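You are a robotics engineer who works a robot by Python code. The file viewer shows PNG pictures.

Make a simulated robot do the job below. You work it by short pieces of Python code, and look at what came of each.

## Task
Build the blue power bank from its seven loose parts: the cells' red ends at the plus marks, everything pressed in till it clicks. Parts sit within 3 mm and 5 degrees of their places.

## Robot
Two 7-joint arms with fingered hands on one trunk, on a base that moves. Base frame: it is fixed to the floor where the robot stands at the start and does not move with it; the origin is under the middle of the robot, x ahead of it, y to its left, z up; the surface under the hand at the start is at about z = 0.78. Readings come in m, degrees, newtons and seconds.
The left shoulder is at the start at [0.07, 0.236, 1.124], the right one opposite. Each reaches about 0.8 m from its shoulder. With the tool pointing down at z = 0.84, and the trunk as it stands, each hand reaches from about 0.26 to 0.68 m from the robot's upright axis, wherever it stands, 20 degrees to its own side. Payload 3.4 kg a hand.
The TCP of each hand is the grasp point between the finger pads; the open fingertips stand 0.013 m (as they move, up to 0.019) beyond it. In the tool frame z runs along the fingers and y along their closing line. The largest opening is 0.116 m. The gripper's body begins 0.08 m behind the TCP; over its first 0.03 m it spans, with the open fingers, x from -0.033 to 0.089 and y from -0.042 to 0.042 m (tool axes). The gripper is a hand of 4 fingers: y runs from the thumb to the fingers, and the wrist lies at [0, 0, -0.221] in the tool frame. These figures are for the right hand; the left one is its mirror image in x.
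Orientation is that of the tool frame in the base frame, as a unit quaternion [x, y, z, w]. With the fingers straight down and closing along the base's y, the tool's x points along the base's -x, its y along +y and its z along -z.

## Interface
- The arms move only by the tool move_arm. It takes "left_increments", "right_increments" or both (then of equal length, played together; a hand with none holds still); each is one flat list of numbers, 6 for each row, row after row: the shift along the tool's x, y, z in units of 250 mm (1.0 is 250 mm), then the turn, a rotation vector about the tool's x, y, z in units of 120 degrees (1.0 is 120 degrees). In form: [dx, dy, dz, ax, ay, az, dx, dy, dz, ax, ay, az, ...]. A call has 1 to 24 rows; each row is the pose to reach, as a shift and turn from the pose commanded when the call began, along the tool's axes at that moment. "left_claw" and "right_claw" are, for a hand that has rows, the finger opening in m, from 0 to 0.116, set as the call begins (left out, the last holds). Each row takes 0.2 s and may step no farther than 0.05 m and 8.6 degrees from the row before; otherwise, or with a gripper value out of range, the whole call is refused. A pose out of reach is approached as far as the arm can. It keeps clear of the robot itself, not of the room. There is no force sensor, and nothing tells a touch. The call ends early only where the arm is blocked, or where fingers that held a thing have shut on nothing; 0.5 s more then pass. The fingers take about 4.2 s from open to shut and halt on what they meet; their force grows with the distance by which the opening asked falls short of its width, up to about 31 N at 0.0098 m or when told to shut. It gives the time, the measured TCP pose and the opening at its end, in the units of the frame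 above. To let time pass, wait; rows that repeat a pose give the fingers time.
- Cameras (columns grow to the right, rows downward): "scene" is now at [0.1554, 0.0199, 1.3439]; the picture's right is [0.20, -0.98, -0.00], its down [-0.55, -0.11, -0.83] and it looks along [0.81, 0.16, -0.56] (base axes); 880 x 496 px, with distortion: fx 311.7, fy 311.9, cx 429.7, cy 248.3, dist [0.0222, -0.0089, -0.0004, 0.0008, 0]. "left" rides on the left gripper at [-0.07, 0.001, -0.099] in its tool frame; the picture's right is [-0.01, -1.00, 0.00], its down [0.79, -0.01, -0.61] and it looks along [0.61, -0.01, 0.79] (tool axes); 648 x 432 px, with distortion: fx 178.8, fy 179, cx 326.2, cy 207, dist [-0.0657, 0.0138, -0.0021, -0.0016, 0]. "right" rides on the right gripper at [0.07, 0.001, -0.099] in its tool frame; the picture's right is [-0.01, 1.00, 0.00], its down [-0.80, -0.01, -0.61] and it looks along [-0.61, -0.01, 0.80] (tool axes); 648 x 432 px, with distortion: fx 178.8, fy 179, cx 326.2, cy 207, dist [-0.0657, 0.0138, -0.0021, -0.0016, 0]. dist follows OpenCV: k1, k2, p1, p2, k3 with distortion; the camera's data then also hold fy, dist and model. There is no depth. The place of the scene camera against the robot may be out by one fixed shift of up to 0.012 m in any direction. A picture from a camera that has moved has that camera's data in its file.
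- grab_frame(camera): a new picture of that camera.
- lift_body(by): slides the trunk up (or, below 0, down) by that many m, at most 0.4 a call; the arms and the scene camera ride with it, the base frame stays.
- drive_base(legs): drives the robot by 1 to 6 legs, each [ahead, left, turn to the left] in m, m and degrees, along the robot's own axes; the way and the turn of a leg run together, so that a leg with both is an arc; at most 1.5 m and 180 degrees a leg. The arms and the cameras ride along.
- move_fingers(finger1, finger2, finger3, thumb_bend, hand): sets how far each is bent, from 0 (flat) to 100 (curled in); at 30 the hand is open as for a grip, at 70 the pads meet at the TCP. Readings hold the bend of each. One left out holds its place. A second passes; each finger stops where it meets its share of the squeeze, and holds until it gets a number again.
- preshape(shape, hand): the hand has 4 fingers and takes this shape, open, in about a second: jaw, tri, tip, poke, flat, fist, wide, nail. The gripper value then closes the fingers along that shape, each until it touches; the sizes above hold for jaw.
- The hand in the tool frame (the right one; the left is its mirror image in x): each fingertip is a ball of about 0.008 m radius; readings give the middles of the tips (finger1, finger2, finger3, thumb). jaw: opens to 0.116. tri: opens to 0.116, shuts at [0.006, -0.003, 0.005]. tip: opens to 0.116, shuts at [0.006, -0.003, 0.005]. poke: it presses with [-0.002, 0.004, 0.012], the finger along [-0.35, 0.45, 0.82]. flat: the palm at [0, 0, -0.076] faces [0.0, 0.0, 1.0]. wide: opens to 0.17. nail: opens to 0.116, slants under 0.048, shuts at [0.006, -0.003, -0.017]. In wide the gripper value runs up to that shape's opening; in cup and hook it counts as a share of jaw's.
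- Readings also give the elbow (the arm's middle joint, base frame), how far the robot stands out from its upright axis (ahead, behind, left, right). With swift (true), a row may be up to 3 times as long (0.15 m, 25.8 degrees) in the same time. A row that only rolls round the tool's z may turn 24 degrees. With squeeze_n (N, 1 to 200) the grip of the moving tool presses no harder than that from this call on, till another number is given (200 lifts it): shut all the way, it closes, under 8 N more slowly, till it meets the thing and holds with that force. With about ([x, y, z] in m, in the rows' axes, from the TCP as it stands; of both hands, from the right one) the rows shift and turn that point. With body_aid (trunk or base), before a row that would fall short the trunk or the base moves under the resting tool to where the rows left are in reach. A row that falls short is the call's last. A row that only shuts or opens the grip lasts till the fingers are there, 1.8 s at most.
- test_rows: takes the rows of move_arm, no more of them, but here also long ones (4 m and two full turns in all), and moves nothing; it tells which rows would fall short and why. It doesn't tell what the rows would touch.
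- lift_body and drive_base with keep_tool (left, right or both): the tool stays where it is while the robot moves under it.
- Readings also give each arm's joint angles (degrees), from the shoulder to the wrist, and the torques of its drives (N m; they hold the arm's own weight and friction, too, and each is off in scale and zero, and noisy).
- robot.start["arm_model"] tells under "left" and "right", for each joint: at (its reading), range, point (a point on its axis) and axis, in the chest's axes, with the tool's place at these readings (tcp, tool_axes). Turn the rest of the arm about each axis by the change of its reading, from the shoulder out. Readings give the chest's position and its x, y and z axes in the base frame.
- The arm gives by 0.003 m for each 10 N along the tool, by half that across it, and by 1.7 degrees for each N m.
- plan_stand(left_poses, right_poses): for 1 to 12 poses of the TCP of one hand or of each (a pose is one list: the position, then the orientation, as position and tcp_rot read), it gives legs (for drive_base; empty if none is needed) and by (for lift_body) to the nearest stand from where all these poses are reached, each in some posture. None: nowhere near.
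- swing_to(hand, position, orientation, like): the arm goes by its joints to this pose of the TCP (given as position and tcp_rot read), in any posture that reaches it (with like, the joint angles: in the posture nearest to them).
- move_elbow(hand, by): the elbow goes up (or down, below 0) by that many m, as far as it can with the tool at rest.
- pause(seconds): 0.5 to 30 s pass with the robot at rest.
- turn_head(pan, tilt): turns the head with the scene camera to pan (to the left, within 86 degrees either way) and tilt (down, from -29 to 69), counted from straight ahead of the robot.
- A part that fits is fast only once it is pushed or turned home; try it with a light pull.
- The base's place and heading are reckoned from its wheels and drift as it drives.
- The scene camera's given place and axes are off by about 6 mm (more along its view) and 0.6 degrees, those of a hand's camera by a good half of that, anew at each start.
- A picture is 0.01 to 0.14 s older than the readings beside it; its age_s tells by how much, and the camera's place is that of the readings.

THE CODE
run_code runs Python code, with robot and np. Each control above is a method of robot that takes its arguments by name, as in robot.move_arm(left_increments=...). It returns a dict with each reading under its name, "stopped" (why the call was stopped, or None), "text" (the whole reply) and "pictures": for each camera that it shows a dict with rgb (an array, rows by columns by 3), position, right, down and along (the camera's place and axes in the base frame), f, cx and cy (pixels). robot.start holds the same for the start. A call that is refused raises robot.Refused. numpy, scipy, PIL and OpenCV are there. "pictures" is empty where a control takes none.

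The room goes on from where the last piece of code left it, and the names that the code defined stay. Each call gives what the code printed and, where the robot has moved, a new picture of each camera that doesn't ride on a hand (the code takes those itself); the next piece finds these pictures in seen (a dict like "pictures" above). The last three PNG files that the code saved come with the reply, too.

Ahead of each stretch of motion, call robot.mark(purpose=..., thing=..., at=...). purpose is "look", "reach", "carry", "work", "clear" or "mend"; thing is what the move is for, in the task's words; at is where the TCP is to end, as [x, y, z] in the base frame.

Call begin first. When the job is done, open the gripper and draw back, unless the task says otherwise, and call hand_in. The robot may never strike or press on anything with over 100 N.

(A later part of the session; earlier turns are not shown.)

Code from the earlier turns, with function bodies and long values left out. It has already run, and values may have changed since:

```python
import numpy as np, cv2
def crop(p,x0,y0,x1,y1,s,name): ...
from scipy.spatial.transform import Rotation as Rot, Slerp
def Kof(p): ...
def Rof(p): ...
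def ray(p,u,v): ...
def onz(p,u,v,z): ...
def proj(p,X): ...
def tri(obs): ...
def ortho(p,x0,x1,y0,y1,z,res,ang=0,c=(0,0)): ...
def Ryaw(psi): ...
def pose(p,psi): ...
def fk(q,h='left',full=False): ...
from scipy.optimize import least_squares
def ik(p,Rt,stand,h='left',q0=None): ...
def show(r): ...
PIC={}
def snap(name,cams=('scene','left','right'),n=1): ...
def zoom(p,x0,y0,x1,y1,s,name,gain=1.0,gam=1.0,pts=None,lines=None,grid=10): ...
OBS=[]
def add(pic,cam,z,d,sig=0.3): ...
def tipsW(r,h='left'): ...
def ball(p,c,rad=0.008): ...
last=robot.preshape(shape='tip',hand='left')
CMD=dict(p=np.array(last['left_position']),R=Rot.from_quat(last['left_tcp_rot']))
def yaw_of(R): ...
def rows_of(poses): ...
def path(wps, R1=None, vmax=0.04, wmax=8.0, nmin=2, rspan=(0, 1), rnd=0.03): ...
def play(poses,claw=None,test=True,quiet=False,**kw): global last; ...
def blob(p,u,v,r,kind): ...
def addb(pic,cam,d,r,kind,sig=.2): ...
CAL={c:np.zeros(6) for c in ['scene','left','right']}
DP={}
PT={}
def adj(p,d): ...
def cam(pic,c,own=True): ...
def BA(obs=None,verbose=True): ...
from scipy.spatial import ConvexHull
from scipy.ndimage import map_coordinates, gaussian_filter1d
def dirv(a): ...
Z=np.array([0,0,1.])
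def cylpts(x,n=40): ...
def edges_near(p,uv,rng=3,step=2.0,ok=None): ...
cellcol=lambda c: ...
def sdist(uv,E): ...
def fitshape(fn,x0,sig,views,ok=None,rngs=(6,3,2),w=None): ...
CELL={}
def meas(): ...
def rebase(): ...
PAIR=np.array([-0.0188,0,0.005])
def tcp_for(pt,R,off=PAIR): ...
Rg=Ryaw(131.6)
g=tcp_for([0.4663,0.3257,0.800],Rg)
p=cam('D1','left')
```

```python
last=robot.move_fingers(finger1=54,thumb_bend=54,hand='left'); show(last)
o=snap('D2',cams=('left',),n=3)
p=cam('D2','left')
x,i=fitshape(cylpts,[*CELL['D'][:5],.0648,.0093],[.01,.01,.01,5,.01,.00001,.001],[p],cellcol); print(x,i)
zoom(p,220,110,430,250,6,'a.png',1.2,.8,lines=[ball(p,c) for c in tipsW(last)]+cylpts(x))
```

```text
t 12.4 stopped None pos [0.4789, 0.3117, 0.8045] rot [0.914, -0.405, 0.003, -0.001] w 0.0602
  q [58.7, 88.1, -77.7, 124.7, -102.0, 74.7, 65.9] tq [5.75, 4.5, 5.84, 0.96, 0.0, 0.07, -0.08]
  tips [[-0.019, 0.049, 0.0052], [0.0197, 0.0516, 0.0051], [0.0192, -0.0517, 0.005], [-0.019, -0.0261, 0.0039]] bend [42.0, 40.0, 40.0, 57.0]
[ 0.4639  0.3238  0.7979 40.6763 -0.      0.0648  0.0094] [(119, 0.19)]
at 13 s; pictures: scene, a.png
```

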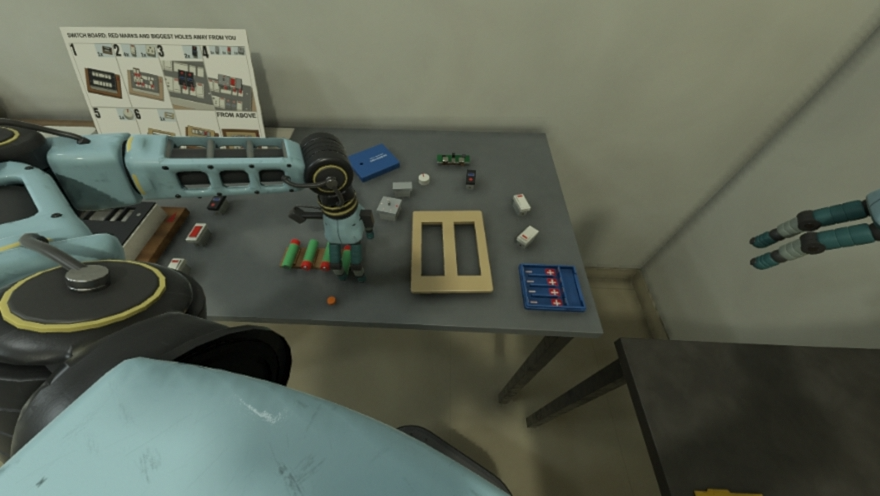

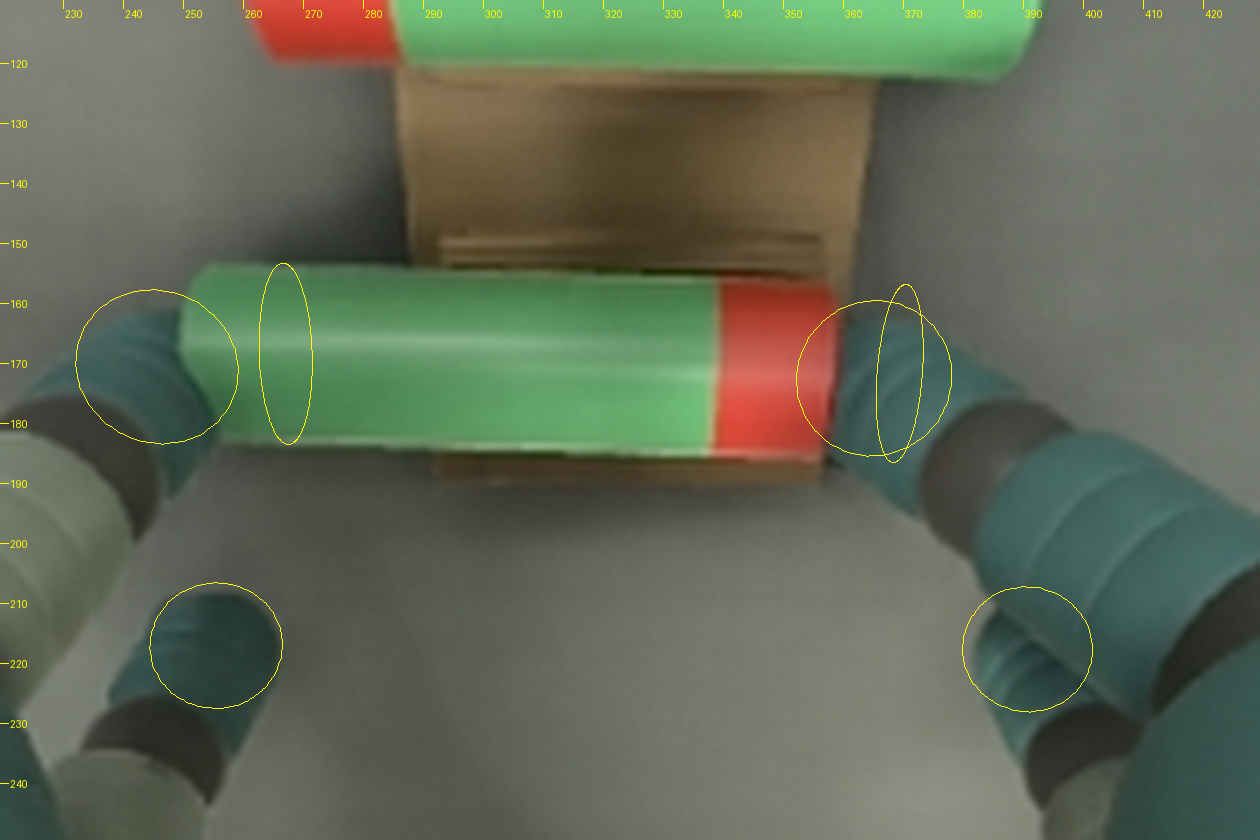

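```python
rr=robot.grab_frame(camera='left'); print(rr['text'])
o=snap('D3',cams=('left','scene'),n=3)
p=cam('D3','left')
def heldcell(pic,L=.0648,tilt=3):
    r=PIC[pic]['r']; T=tipsW(r); c=(T[0]+T[3])/2-[0,0,.003]; R=Rot.from_quat(r['left_tcp_rot'])
    x,i=fitshape(cylpts,[*c,yaw_of(R)-90,0,L,.0093],[.01,.01,.01,5,tilt,.00001,.0003],[cam(pic,'left')],cellcol)
    print(x,i,'in tool',R.inv().apply(x[:3]-r['left_position']),'dyaw',x[3]+90-yaw_of(R)); return x
heldcell('D2');x=heldcell('D3')
zoom(p,220,110,430,250,6,'a.png',1.2,.8,lines=cylpts(x))
```

```text
taken
[ 0.4582  0.3176  0.7961 41.3375  1.2644  0.0648  0.0095] [(163, 0.19)] in tool [-0.0184  0.0114  0.0082] dyaw -0.8649687833640769
[ 0.4582  0.3176  0.7961 41.3187  1.248   0.0648  0.0095] [(165, 0.19)] in tool [-0.0184  0.0114  0.0083] dyaw -0.8838060158333292
at 13 s; pictures: a.png
```

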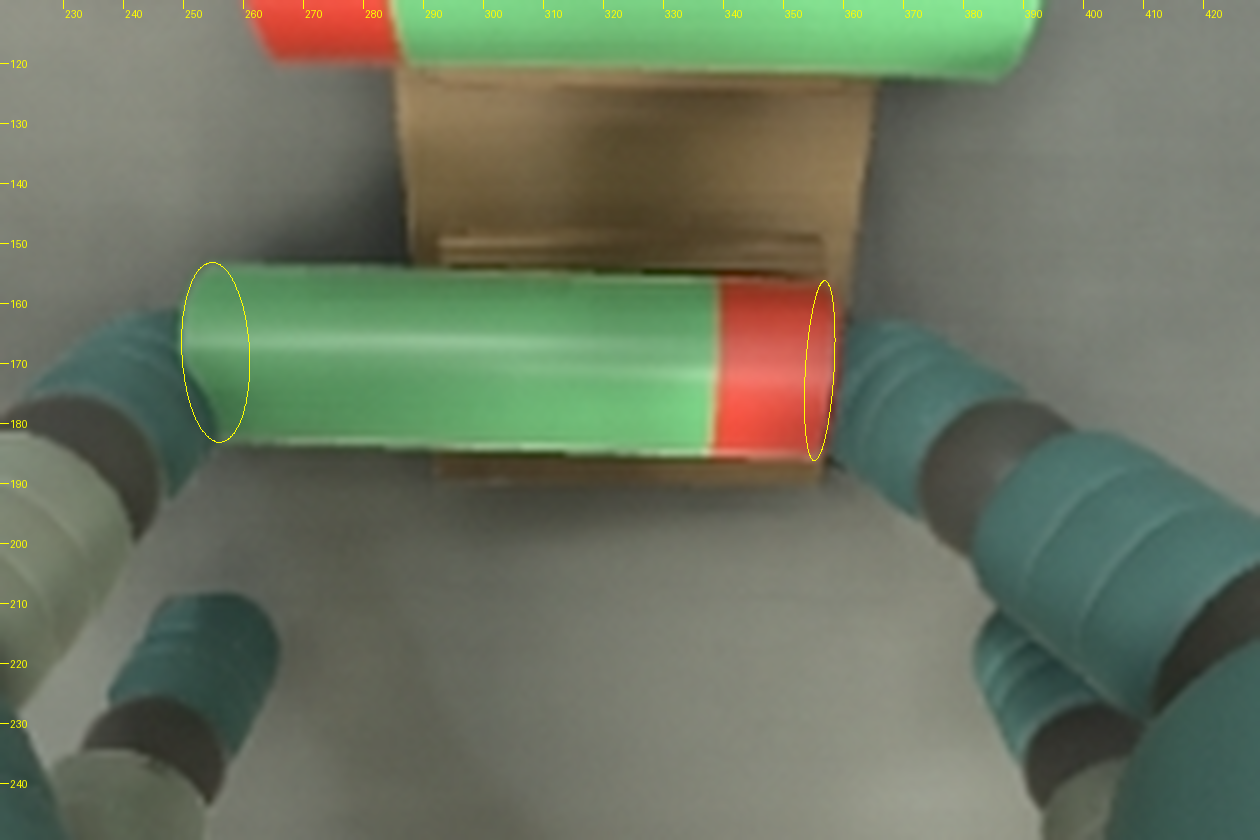

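```python
def case_frame():
    M=np.array([PT['m%d'%i] for i in range(1,5)]);Pp=np.array([PT['p%d'%i] for i in range(1,5)])
    c=(M+Pp).mean(0)/2; A=np.r_[M,Pp]-c
    B=np.array([[(1.5-i)*.0222,s*.021] for s in (1,-1) for i in range(4)])
    a=np.degrees(np.arctan2((B[:,0]*A[:,1]-B[:,1]*A[:,0]).sum(),(B*A[:,:2]).sum()))
    pitch=((M[0]-M[3]+Pp[0]-Pp[3])@dirv(a))/6
    return c,a,pitch
CC,CA,PITCH=case_frame(); print(CC,CA,PITCH)
def C(x,y,z=0): return CC+x*dirv(CA)+y*dirv(CA+90)+z*Z
def toC(X): d=np.array(X)-CC; return np.stack([d@dirv(CA),d@dirv(CA+90),d[...,2]],-1)
rebase()
Rp=Ryaw(CA+0.8); off=np.array([-0.0184,0.0114,0.0082])
g=tcp_for(C(1.5*PITCH,0,0.0093+0.04),Rp,off); print(g)
robot.mark(purpose='carry',thing='first cell',at=list(map(float,g-[0,0,.035])))
play(path([CMD['p']+[0,0,.075],g+[0,0,.035],g],Rp,vmax=0.035,rspan=(.08,.92),rnd=.04))
o=snap('D4',n=4)
x=heldcell('D4')
zoom(cam('D4','left'),170,40,490,300,5,'a.png',1.2,.8)
```

```text
[0.6878 0.0083 0.7846] 41.561510539481986 0.022233145811099923
[0.7068 0.0096 0.8421]
test: 15 every row is in reach
left fingertips at the last pose, as now bent (base frame): [[0.687, 0.058, 0.838], [0.656, 0.035, 0.838], [0.726, -0.043, 0.838], [0.737, 0.002, 0.839]]
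t 16.7 stopped None pos [0.704, 0.0088, 0.8438] rot [-0.358, 0.934, 0.0, -0.001] w 0.0602
  q [76.4, 11.6, -82.2, 76.8, -104.2, 91.5, 1.6] tq [13.16, -0.19, 6.15, 1.37, -0.02, -0.01, -0.07]
  tips [[-0.019, 0.049, 0.0052], [0.0197, 0.0516, 0.0051], [0.0192, -0.0517, 0.005], [-0.019, -0.0261, 0.0039]] bend [42.0, 40.0, 40.0, 57.0]
  err mm [-2.8 -0.8  1.7] deg [-0.04  0.11 -0.42] yaw 41.94 stopped None
[  0.7098   0.03     0.8333 -48.7015   1.3711   0.0648   0.0093] [(151, 0.26)] in tool [-0.0185  0.0119  0.0105] dyaw -0.6449095975424868
at 17 s; pictures: scene, a.png
```

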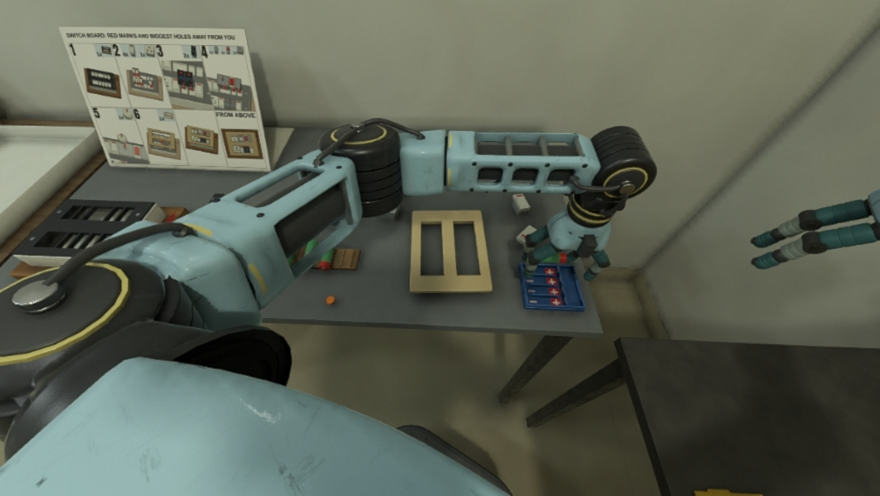

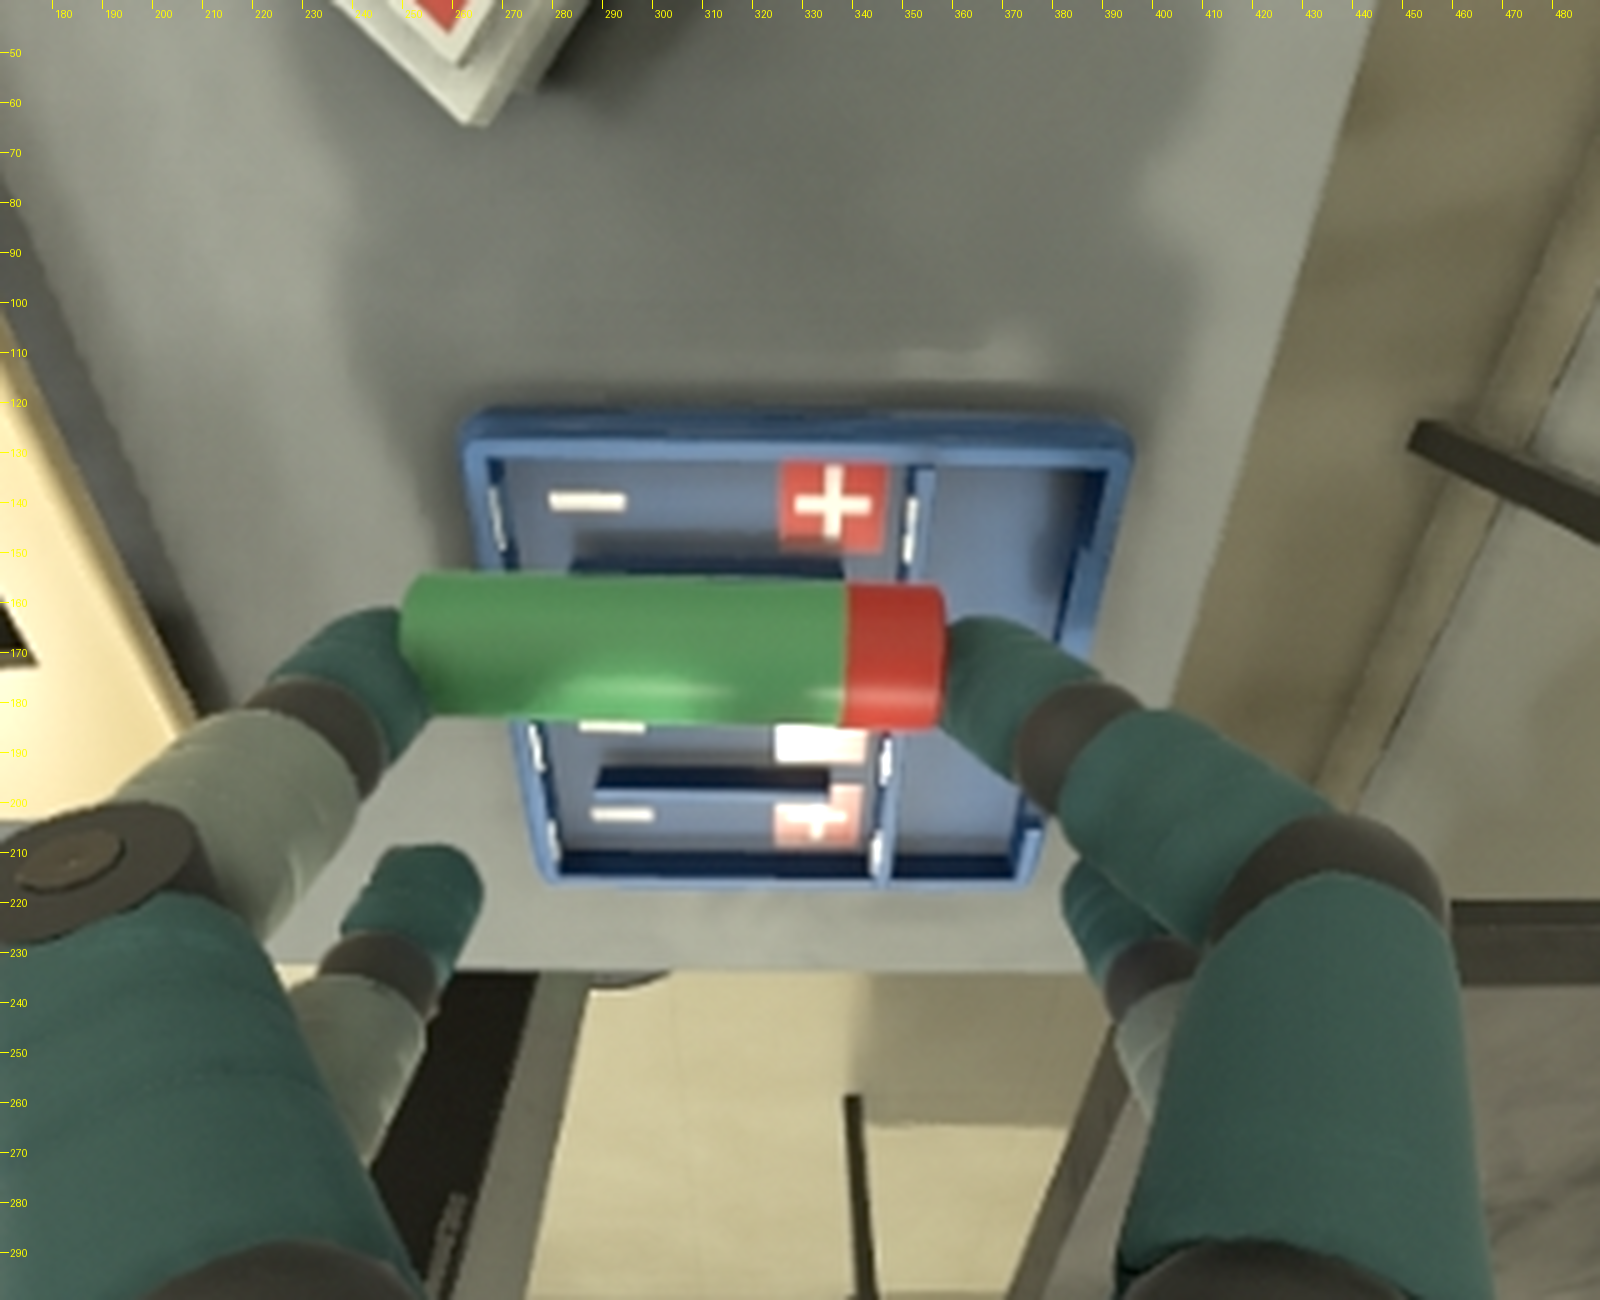

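```python
add('D4','left',(170,40,5),dict(m1=(587.5,501),p1=(833,503),m4=(622.5,814),p4=(816,816)),.2)
addb('D1','left',dict(sE=(575,113),sL=(552,86),sl=(572,88),sR=(521.5,129),sr=(538,130.5)),15,'dark',.4)
zoom(cam('D4','left'),255,112,405,225,10,'a.png',1.2,.8)
zoom(cam('D1','left'),245,265,415,330,8,'b.png',1.2,.8,pts=[PT[k] for k in PT if k[0]=='w'])
zoom(cam('D4','left'),0,0,648,432,2,'c.png',1.,.9,pts=[PT[k] for k in PT if k[0] in 'wmp'],grid=50)
```

```text
D1 left sE 574.73 112.47 261.3
D1 left sL 551.85 85.75 200.6
D1 left sl 571.59 87.63 103.8
D1 left sR 521.34 128.63 122.5
D1 left sr 537.53 130.52 59.4
at 17 s; pictures: a.png, b.png, c.png
```

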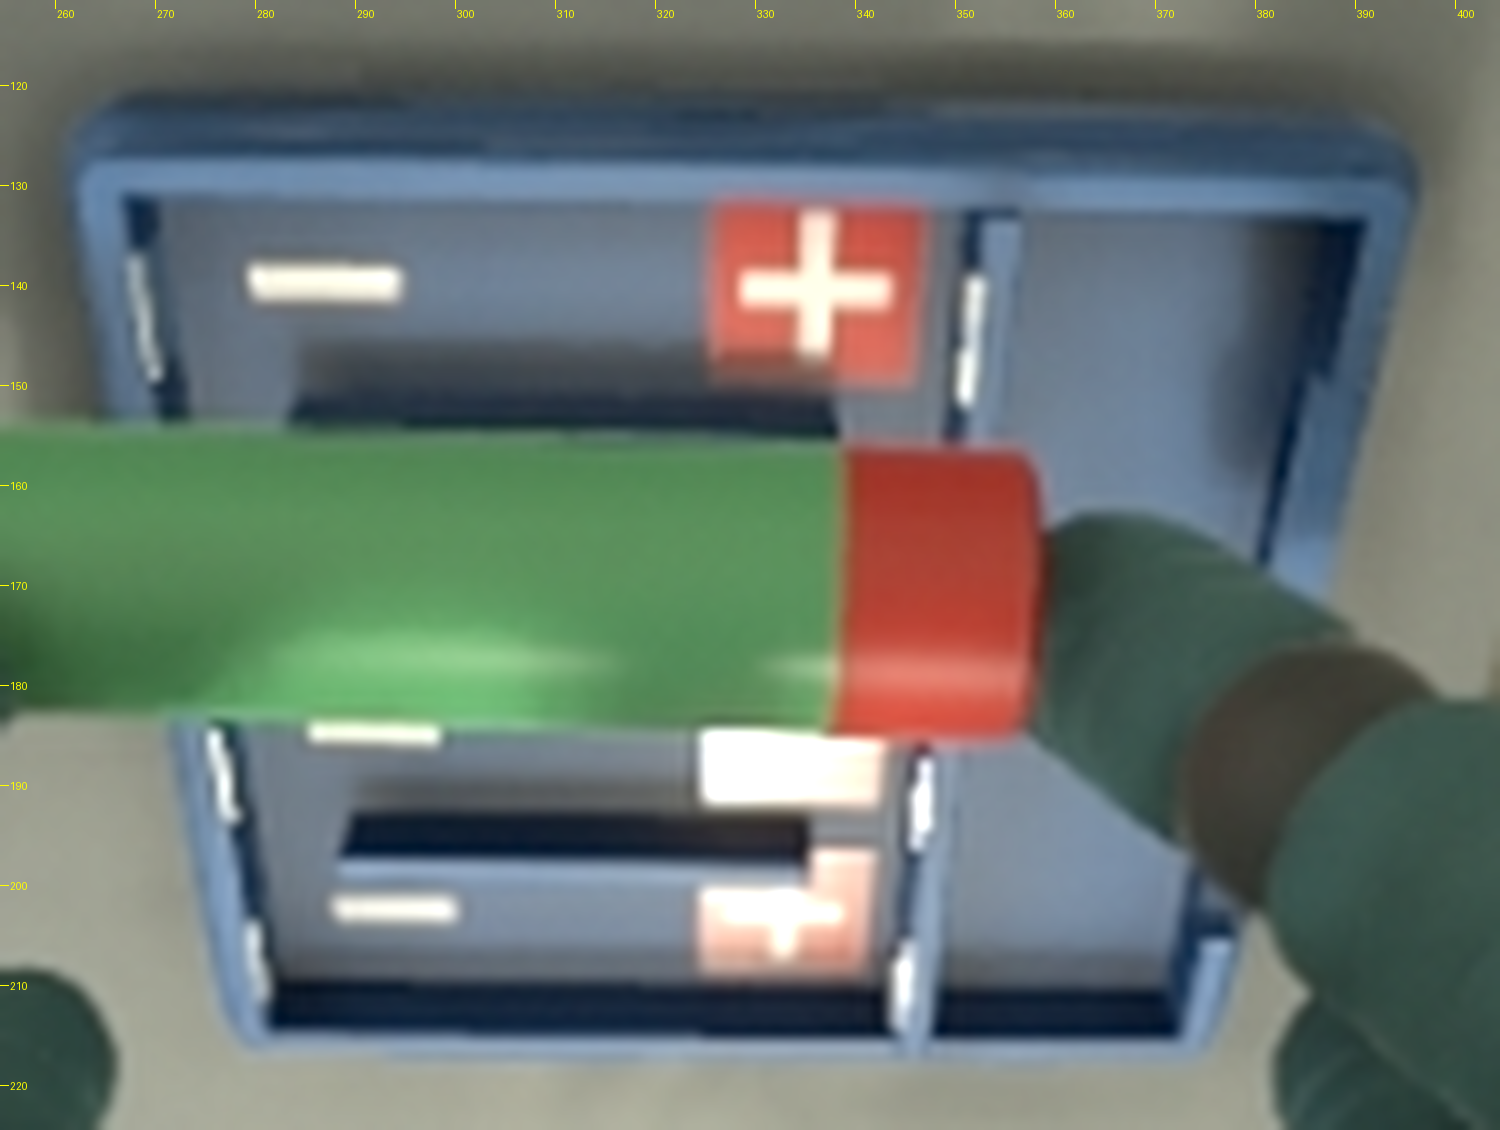

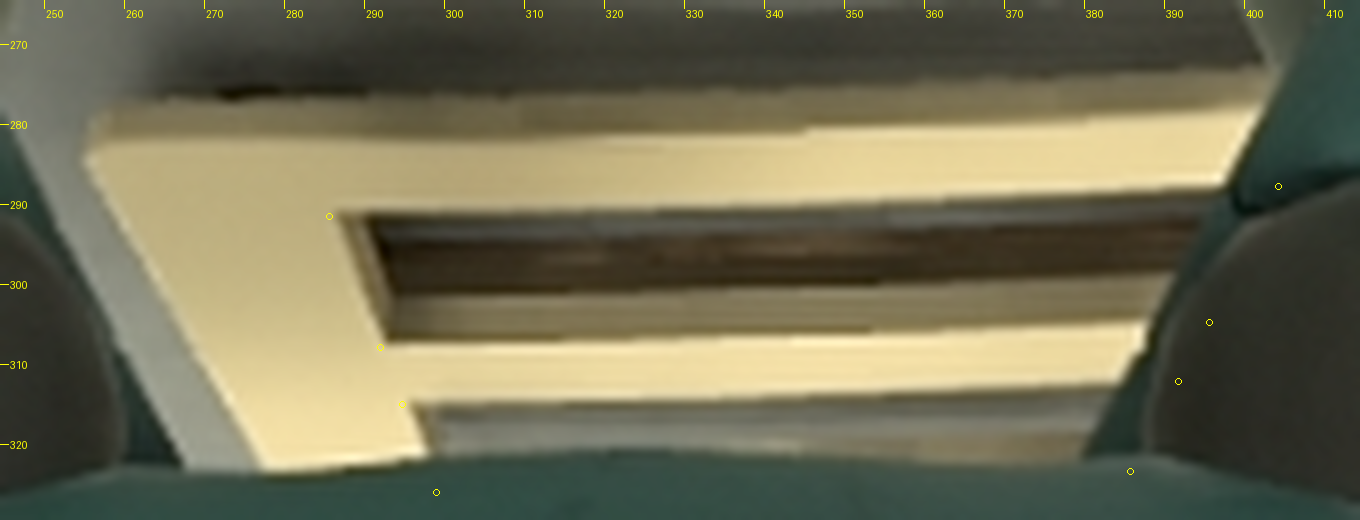

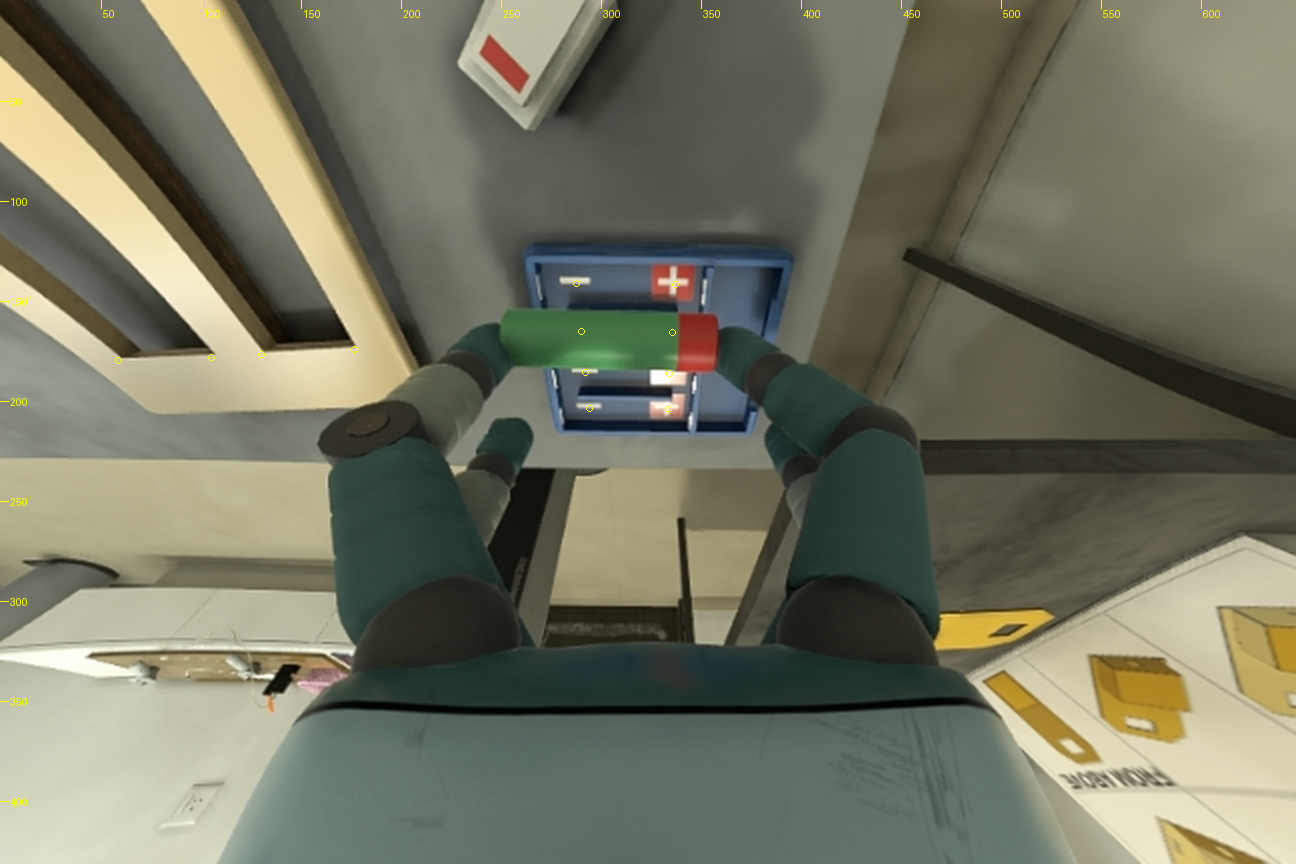

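```python
add('D4','left',(255,112,10),dict(m1=(325,283),p1=(816,290),m4=(395,909),p4=(784,912)),.2)
add('D4','left',(255,112,10),dict(ifl=(122,195),ifr=(1370,218),inr=(1178,1040),inl=(268,1030),cm1=(145,318),cp1=(970,340),cm4=(258,962),cp4=(903,985),cm3=(222,778),cp3=(921,803)),.4)
add('A0','left',(395,20,10),dict(ifl=(150,528),ifr=(905,135),inr=(882,818),inl=(250,1100),cm1=(165,602),cp1=(662,352),cm4=(244,1045),cp4=(685,850),cm3=(219,908),cp3=(677,697)),.5)
add('A0','right',(442,38,10),dict(inl=(952,128),ifl=(845,762),ifr=(208,1040),inr=(172,520),cm4=(931,212),cm3=(900,393),cm1=(849,705)),.7)
add('D1','left',(245,265,8),dict(w1nl=(334,212),w1nr=(386,345),w2nl=(407,402)),.4)
add('D4','left',(0,0,2),dict(w1nl=(119,357),w1nr=(212,354),w2nl=(261,350),w2nr=(354,346)),.6)
BA()
CC,CA,PITCH=case_frame(); print(CC,CA,PITCH)
for k in PT:
    if k[0] in 'icmpdfn': print(k,np.round(toC(PT[k])*1000,1))
p=cam('D4','left')
def zz(X,Y,z=(255,112,10)): return X/z[2]+z[0]-.5,Y/z[2]+z[1]-.5
for n,(X,Y,h) in dict(floor_l=(170,300,0),floor_r=(955,300,0),floor_near=(600,984,0),rib_bot_l=(350,812,0),rib_bot_r=(807,816,0),rib_top=(600,858,.006),rib_top2=(600,880,.006),div_l=(982,222,.0095),div_r=(1020,222,.0095),bfloor=(1315,260,0),outl=(82,250,.0095),outr=(1400,250,.0095),outf=(700,165,.0095)).items():
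    print(n,np.round(toC(onz(p,*zz(X,Y),CC[2]+h))*1000,1))
x=heldcell('D4'); print(toC(x[:3]))
x2,i=fitshape(cylpts,x,[.01,.01,.01,5,3,.003,.0003],[cam('D4','left'),cam('D4','right')],cellcol); print(x2,i,toC(x2[:3]))
zoom(cam('D4','right'),430,20,648,170,6,'a.png',1.4,.8,lines=cylpts(x)+[ball(cam('D4','right'),c) for c in tipsW(last)])
```

```text
scene [-5.38  3.24 -5.11] [0.23 0.01 0.14] sd [2.22 2.88 2.34] [0.24 0.22 0.18]
left [ 1.95 -0.96  1.95] [-0.35  0.22 -0.01] sd [0.76 1.73 2.19] [0.12 0.12 0.13]
right [-4.44  3.25  1.72] [-0.18 -0.19 -0.09] sd [2.09 2.28 2.65] [0.31 0.28 0.26]
('A0', 'left') 38 rms 0.2 worst dn 0.99 d [-0.19 -0.36  0.51] [ 0.07 -0.01 -0.05]
('A0', 'right') 21 rms 0.27 worst ifl 0.84 d [-0.04  0.03  0.01] [-0.01 -0.01 -0.01]
('A0', 'scene') 29 rms 0.17 worst df 0.68 d [-0.01  0.   -0.01] [0.01 0.   0.  ]
('D0', 'left') 19 rms 0.13 worst sR 0.36 d [ 0.06 -0.03 -0.37] [-0.03  0.03  0.  ]
('D1', 'left') 8 rms 0.11 worst sR 0.22 d [-0.06  0.15  0.04] [ 0.   -0.04  0.08]
('D4', 'left') 18 rms 0.12 worst w2nl 0.53 d [ 0.22  0.2  -0.11] [-0.06  0.03 -0.03]
[0.6885 0.009  0.784 ] 41.65221132737228 0.02220597022969038
df [ 43.7 -35.3  11.8]
dn [-44.5 -34.6  11.7]
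fl [44.2 35.8  9.2]
fr [ 44.  -65.8   9.3]
m1 [33.2 21.  -0.1]
m2 [11.  21.  -0.1]
m3 [-11.1  21.1  -0.1]
m4 [-33.4  21.1  -0.2]
nl [-44.1  37.    7.5]
nr [-44.7 -65.3   9.3]
p1 [ 33.4 -21.1   0.3]
p2 [ 11.1 -21.    0.1]
p3 [-11.1 -21.    0.1]
p4 [-33.2 -21.   -0.1]
cm1 [33.1 34.1  9.2]
cm3 [-11.3  34.5   8.8]
cm4 [-33.8  34.2   8.9]
cp1 [ 33.3 -32.9  12.4]
cp3 [-10.4 -32.5  13.1]
cp4 [-32.5 -32.6  13. ]
ifl [42.9 34.3  9.4]
ifr [ 42.8 -64.5   9.2]
inl [-43.   34.6   8.9]
inr [-42.7 -63.7   9.4]
floor_l [31.7 34.6  0. ]
floor_r [ 32.6 -33.1   0. ]
floor_near [-43.3  -0.8   0. ]
rib_bot_l [-20.9  24.5   0. ]
rib_bot_r [-20.7 -22.8   0. ]
rib_top [-22.1  -1.6   6. ]
rib_top2 [-24.9  -1.5   6. ]
div_l [ 41.8 -33.4   9.5]
div_r [ 41.9 -36.4   9.5]
bfloor [ 36.8 -63.8   0. ]
outl [38.7 38.2  9.5]
outr [ 40.6 -67.4   9.5]
outf [ 45.6 -11.    9.5]
[  0.7102   0.0295   0.8336 -48.8746   0.9704   0.0648   0.0093] [(149, 0.27)] in tool [-0.0184  0.0112  0.0102] dyaw -0.8181051028106978
[0.0298 0.0009 0.0496]
[  0.712    0.0305   0.8377 -48.5529   1.5634   0.0624   0.009 ] [(150, 0.23), (21, 0.16)] [0.0318 0.0004 0.0536]
at 17 s; pictures: a.png
```

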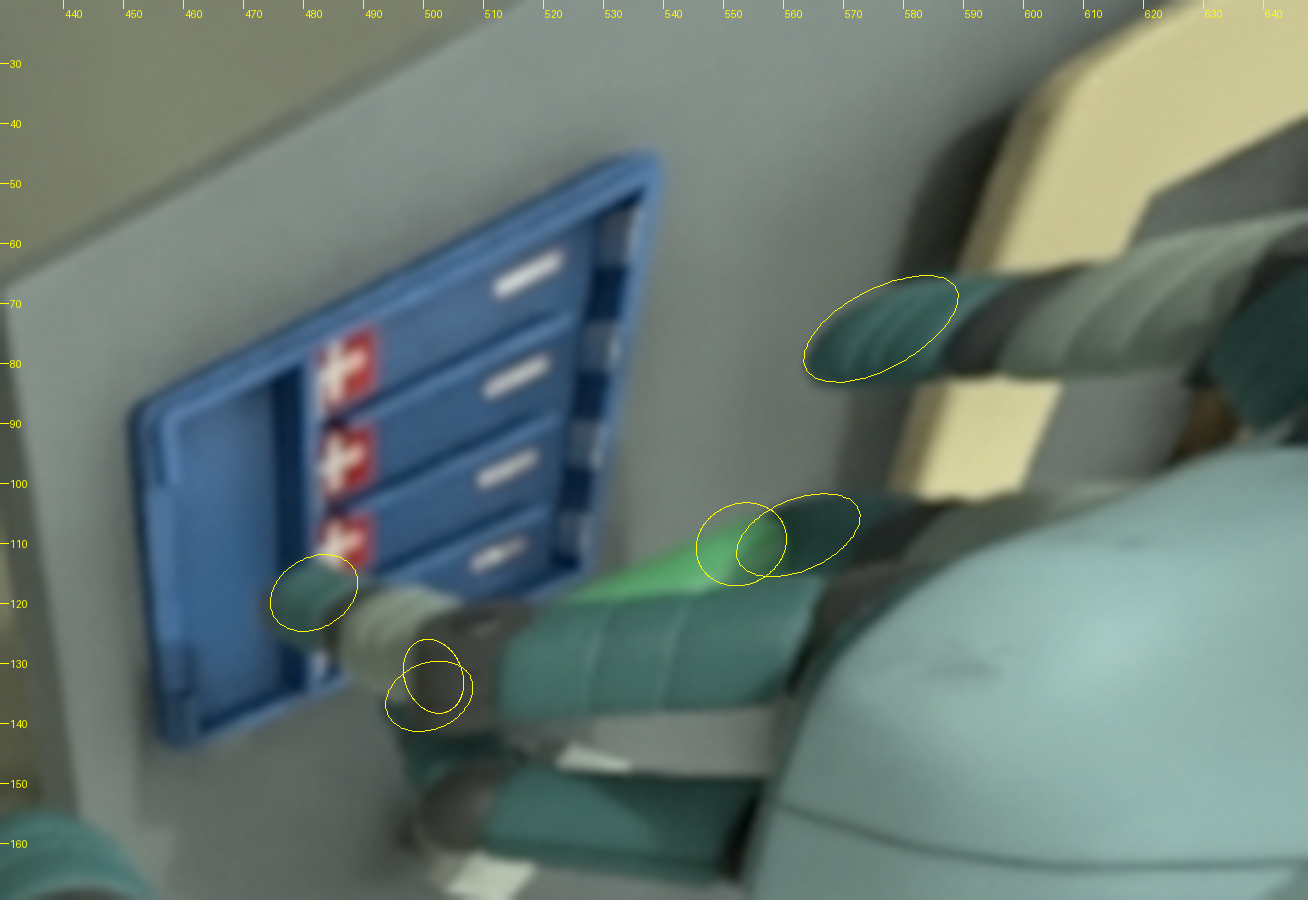

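```python
def cellC(off): 
    p,R=meas(); return np.round(toC(p+R.apply(off))*1000,1)
off=np.array([-0.0188,0.0112,0.009]); Rp=Ryaw(CA+0.8)
rebase(); play(path([tcp_for(C(1.5*PITCH,.0007,.024),Rp,off)],Rp,vmax=.012),test=False); print(cellC(off))
o=snap('D5',cams=('left',),n=2); x=heldcell('D5',L=.064); print(toC(x[:3]),x[3]+90-CA)
if np.abs(cellC(off)[:2]-[33.3,.7]).max()<1.5:
    rebase(); play(path([tcp_for(C(1.5*PITCH,.0007,.0155),Rp,off)],Rp,vmax=.005),test=False); print(cellC(off))
    o=snap('D6',n=3); x=heldcell('D6',L=.064); print(toC(x[:3]),x[3]+90-CA)
    zoom(cam('D6','left'),200,110,460,290,6,'a.png',1.2,.8)
    zoom(cam('D6','right'),430,20,600,170,7,'b.png',1.4,.8)
```

```text
t 17.9 stopped None pos [0.7079, 0.0109, 0.816] rot [-0.362, 0.932, 0.0, -0.002] w 0.0602
  q [74.4, 10.9, -83.7, 74.1, -105.6, 88.8, 0.6] tq [13.15, -0.56, 5.92, 1.42, -0.13, -0.07, -0.09]
  tips [[-0.019, 0.049, 0.0052], [0.0197, 0.0516, 0.0051], [0.0192, -0.0517, 0.005], [-0.019, -0.0261, 0.0039]] bend [42.0, 40.0, 40.0, 57.0]
  err mm [ 1.3  0.2 -1. ] deg [-0.08  0.21  0.  ] yaw 42.45 stopped None
[34.3 -0.  22.9]
[  0.7133   0.0334   0.809  -48.4493   0.4551   0.064    0.0092] [(147, 0.19)] in tool [-0.0192  0.0129  0.007 ] dyaw -0.9029807056181056
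[0.0347 0.0017 0.0249] -0.10150076102204508
t 18.9 stopped None pos [0.707, 0.0107, 0.809] rot [-0.362, 0.932, 0.001, 0.003] w 0.0602
  q [73.8, 10.8, -84.3, 74.2, -106.4, 88.1, 1.0] tq [13.42, -1.19, 6.07, 1.72, -0.12, 0.0, -0.03]
  tips [[-0.019, 0.049, 0.0052], [0.0197, 0.0516, 0.0051], [0.0192, -0.0517, 0.005], [-0.019, -0.0261, 0.0039]] bend [42.0, 40.0, 40.0, 57.0]
  err mm [ 0.4 -0.   0.5] deg [ 0.23 -0.28  0.  ] yaw 42.45 stopped None
[33.6  0.4 16.1]
[  0.7136   0.0328   0.8027 -47.8904   1.9031   0.064    0.0093] [(146, 0.2)] in tool [-0.0198  0.0118  0.0065] dyaw -0.3440020872233305
[0.0346 0.0011 0.0186] 0.45737887586609105
at 19 s; pictures: scene, a.png, b.png
```

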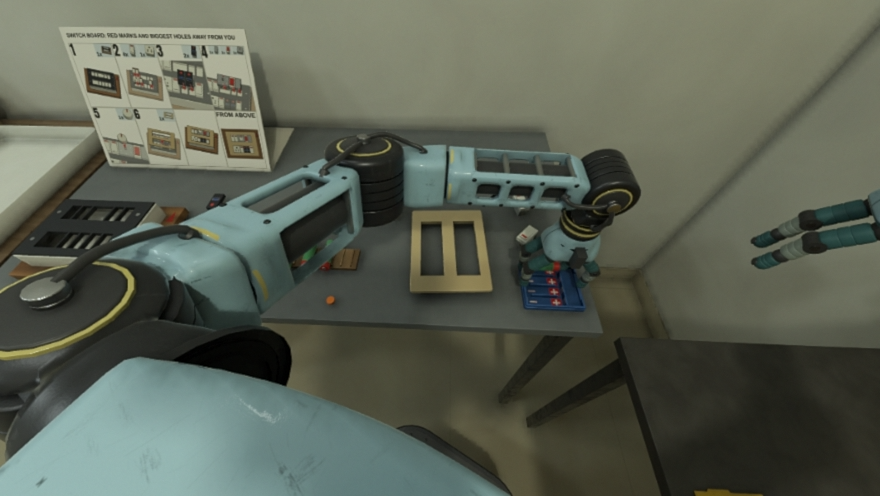

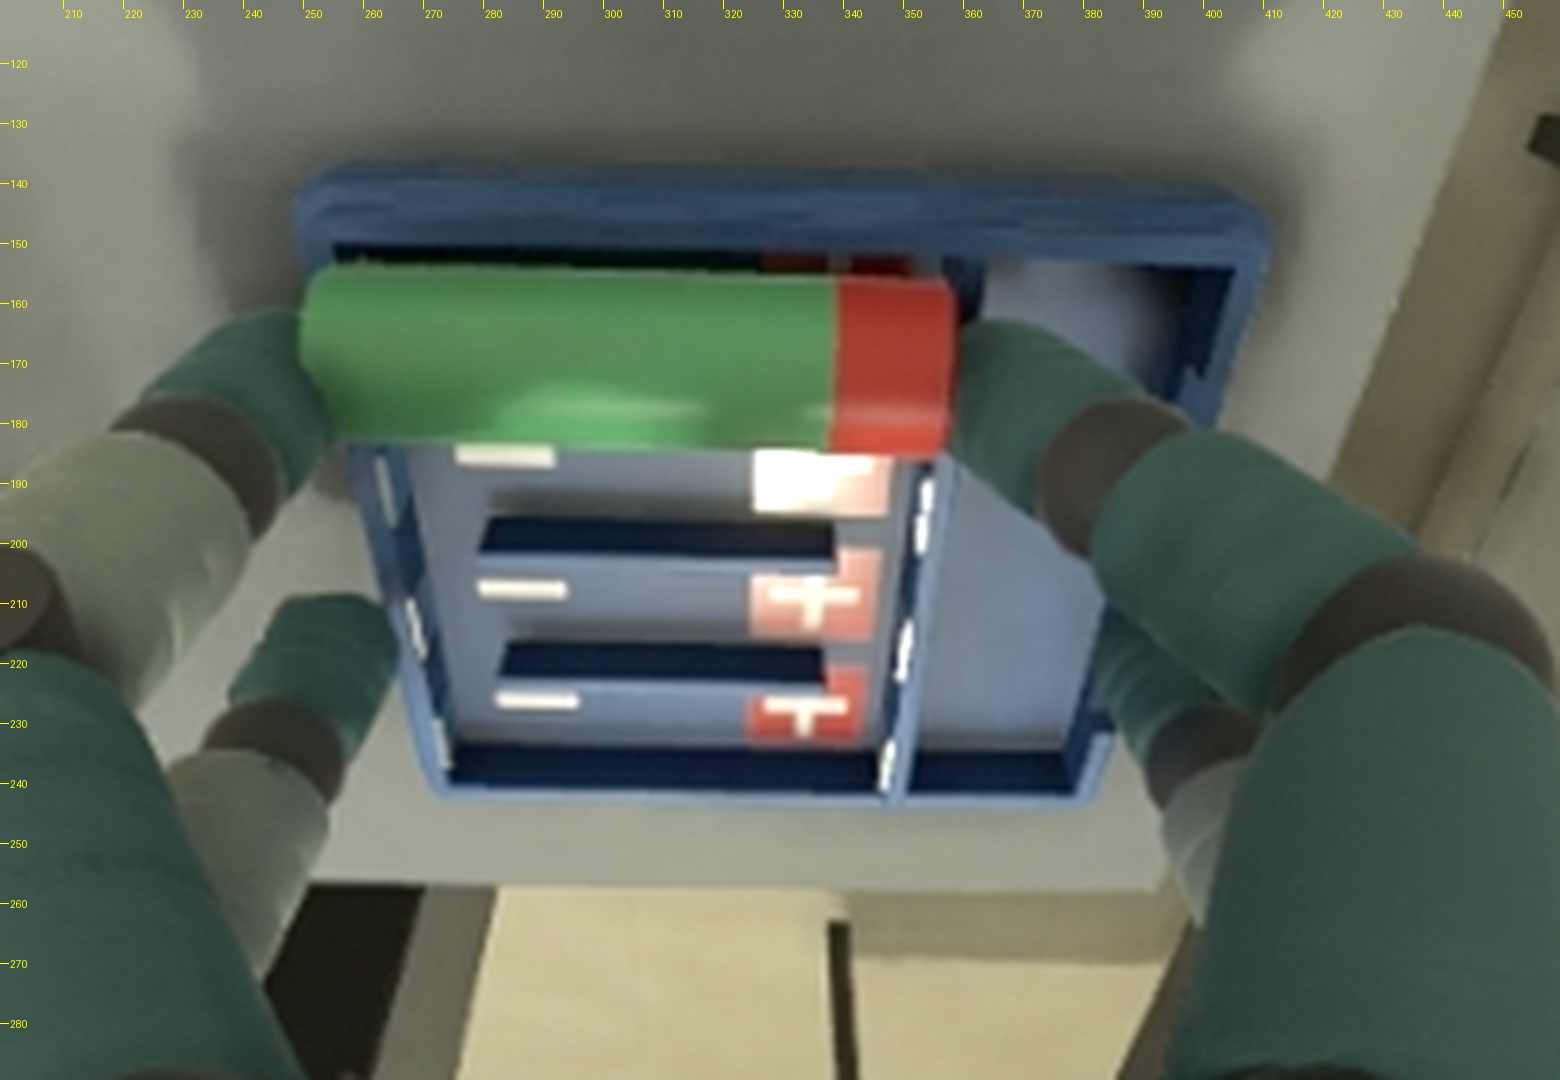

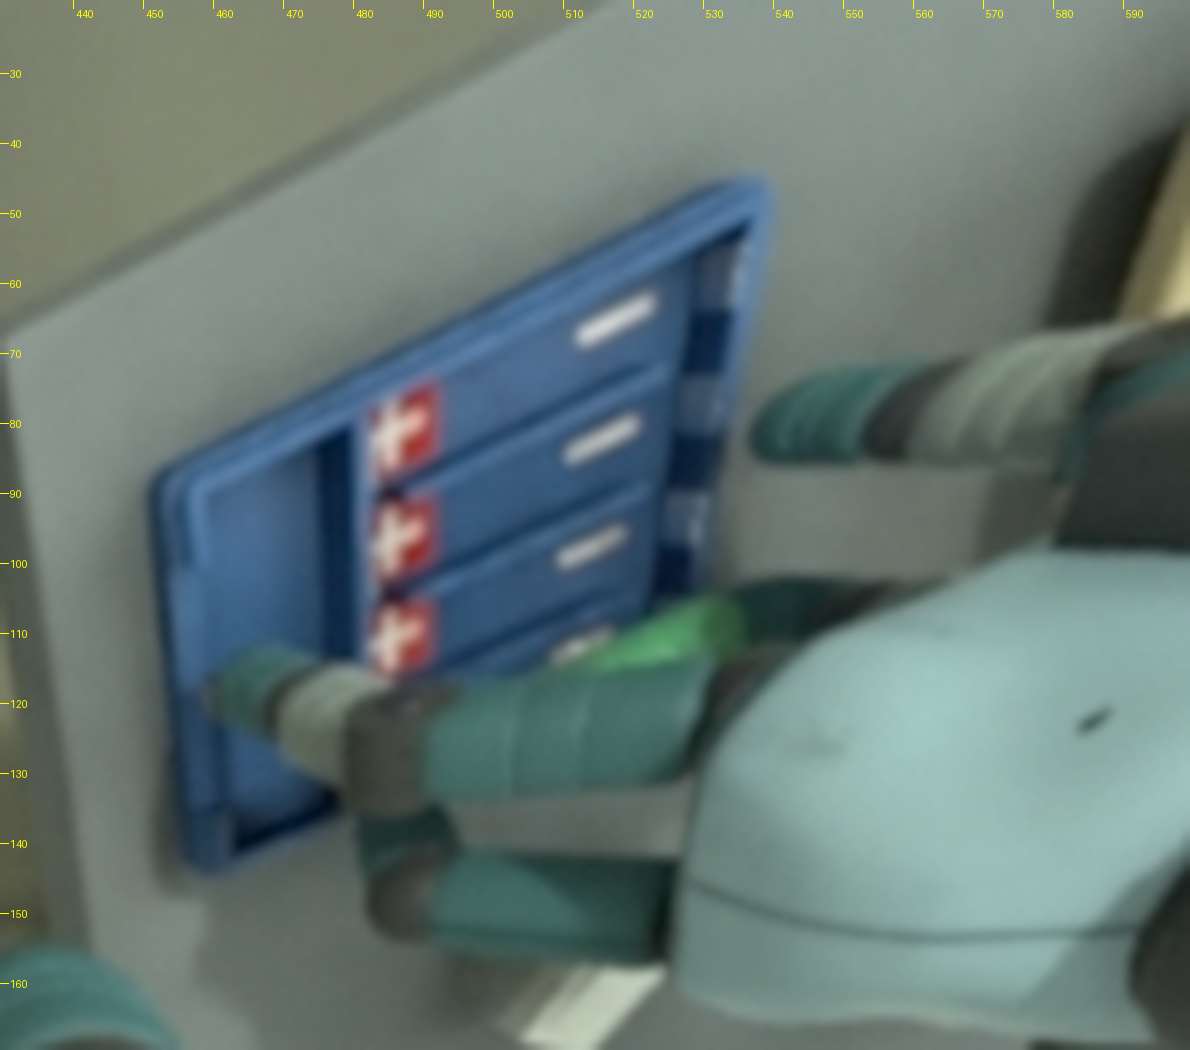

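```python
add('D6','left',(200,110,6),dict(m3=(522,588.5),m4=(537.5,700),p3=(814,595),p4=(805,706)),.2)
add('D6','left',(200,110,6),dict(ifl=(330,242),ifr=(1238,268),inl=(449,785),inr=(1075,796),cm3=(416,629),cm4=(442,743),cp3=(904,650),cp4=(888,765)),.45)
BA(); CC,CA,PITCH=case_frame(); print(CC,CA,PITCH)
x=heldcell('D6',L=.0645,tilt=1); print(toC(x[:3]),x[3]+90-CA); print(cellC(off), toC(tipsW(last)))
rebase(); play(path([CMD['p']-[0,0,.0025]],vmax=.005),test=False); print(cellC(off))
o=snap('D7',cams=('left',),n=3); x=heldcell('D7',L=.0645); print(toC(x[:3]),x[3]+90-CA)
zoom(cam('D7','left'),200,110,460,290,6,'a.png',1.2,.8)
```

```text
scene [-5.48  3.22 -4.76] [0.25 0.01 0.08] sd [2.19 2.87 2.31] [0.24 0.21 0.18]
left [ 1.66 -0.76  1.97] [-0.35  0.26 -0.04] sd [0.74 1.72 2.18] [0.12 0.12 0.13]
right [-4.09  3.51  1.8 ] [-0.19 -0.15 -0.1 ] sd [1.98 2.28 2.64] [0.3  0.27 0.26]
('A0', 'left') 38 rms 0.2 worst dn 1.0 d [-0.18 -0.38  0.49] [ 0.09  0.   -0.04]
('A0', 'right') 21 rms 0.27 worst ifl 0.86 d [-0.04  0.03  0.01] [-0.01 -0.01 -0.01]
('A0', 'scene') 29 rms 0.18 worst df 0.67 d [-0.01  0.   -0.01] [0.01 0.   0.  ]
('D0', 'left') 19 rms 0.13 worst sR 0.36 d [ 0.05 -0.03 -0.38] [-0.05  0.03 -0.  ]
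('D1', 'left') 8 rms 0.11 worst sR 0.22 d [-0.05  0.18  0.01] [-0.01 -0.04  0.08]
('D4', 'left') 18 rms 0.14 worst w2nl 0.51 d [ 0.2   0.14 -0.39] [-0.04  0.02 -0.03]
('D6', 'left') 12 rms 0.11 worst ifl 0.26 d [-0.01  0.05  0.3 ] [-0.01  0.   -0.01]
[0.6885 0.0093 0.7846] 41.6786669222625 0.02217287929339856
[  0.7128   0.0325   0.8018 -48.1796   1.1715   0.0645   0.0094] [(147, 0.2)] in tool [-0.0189  0.0122  0.0074] dyaw -0.6331874593210571
[0.0335 0.0012 0.0172] 0.14173790887814164
[33.4  0.2 15.6] [[ 0.0331  0.038   0.0193]
 [-0.0057  0.0401  0.0192]
 [-0.0038 -0.0632  0.0193]
 [ 0.0341 -0.0371  0.0207]]
t 19.5 stopped None pos [0.7067, 0.0123, 0.8073] rot [-0.362, 0.932, 0.002, 0.003] w 0.0602
  q [73.7, 10.9, -84.4, 74.3, -106.5, 87.9, 1.0] tq [12.45, -1.32, 5.24, 1.33, -0.06, -0.01, -0.05]
  tips [[-0.019, 0.049, 0.0052], [0.0197, 0.0516, 0.0051], [0.0192, -0.0517, 0.005], [-0.019, -0.0261, 0.0039]] bend [42.0, 40.0, 40.0, 57.0]
  err mm [-0.3  1.6  0.8] deg [0.11 0.04 0.  ] yaw 42.45 stopped None
[34.2  1.6 13.9]
[  0.7122   0.0325   0.8002 -47.8833   1.4017   0.0645   0.0094] [(160, 0.21)] in tool [-0.0176  0.0111  0.0072] dyaw -0.3365399893376235
[0.0331 0.0015 0.0157] 0.4380155837006683
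at 20 s; pictures: scene, a.png
```

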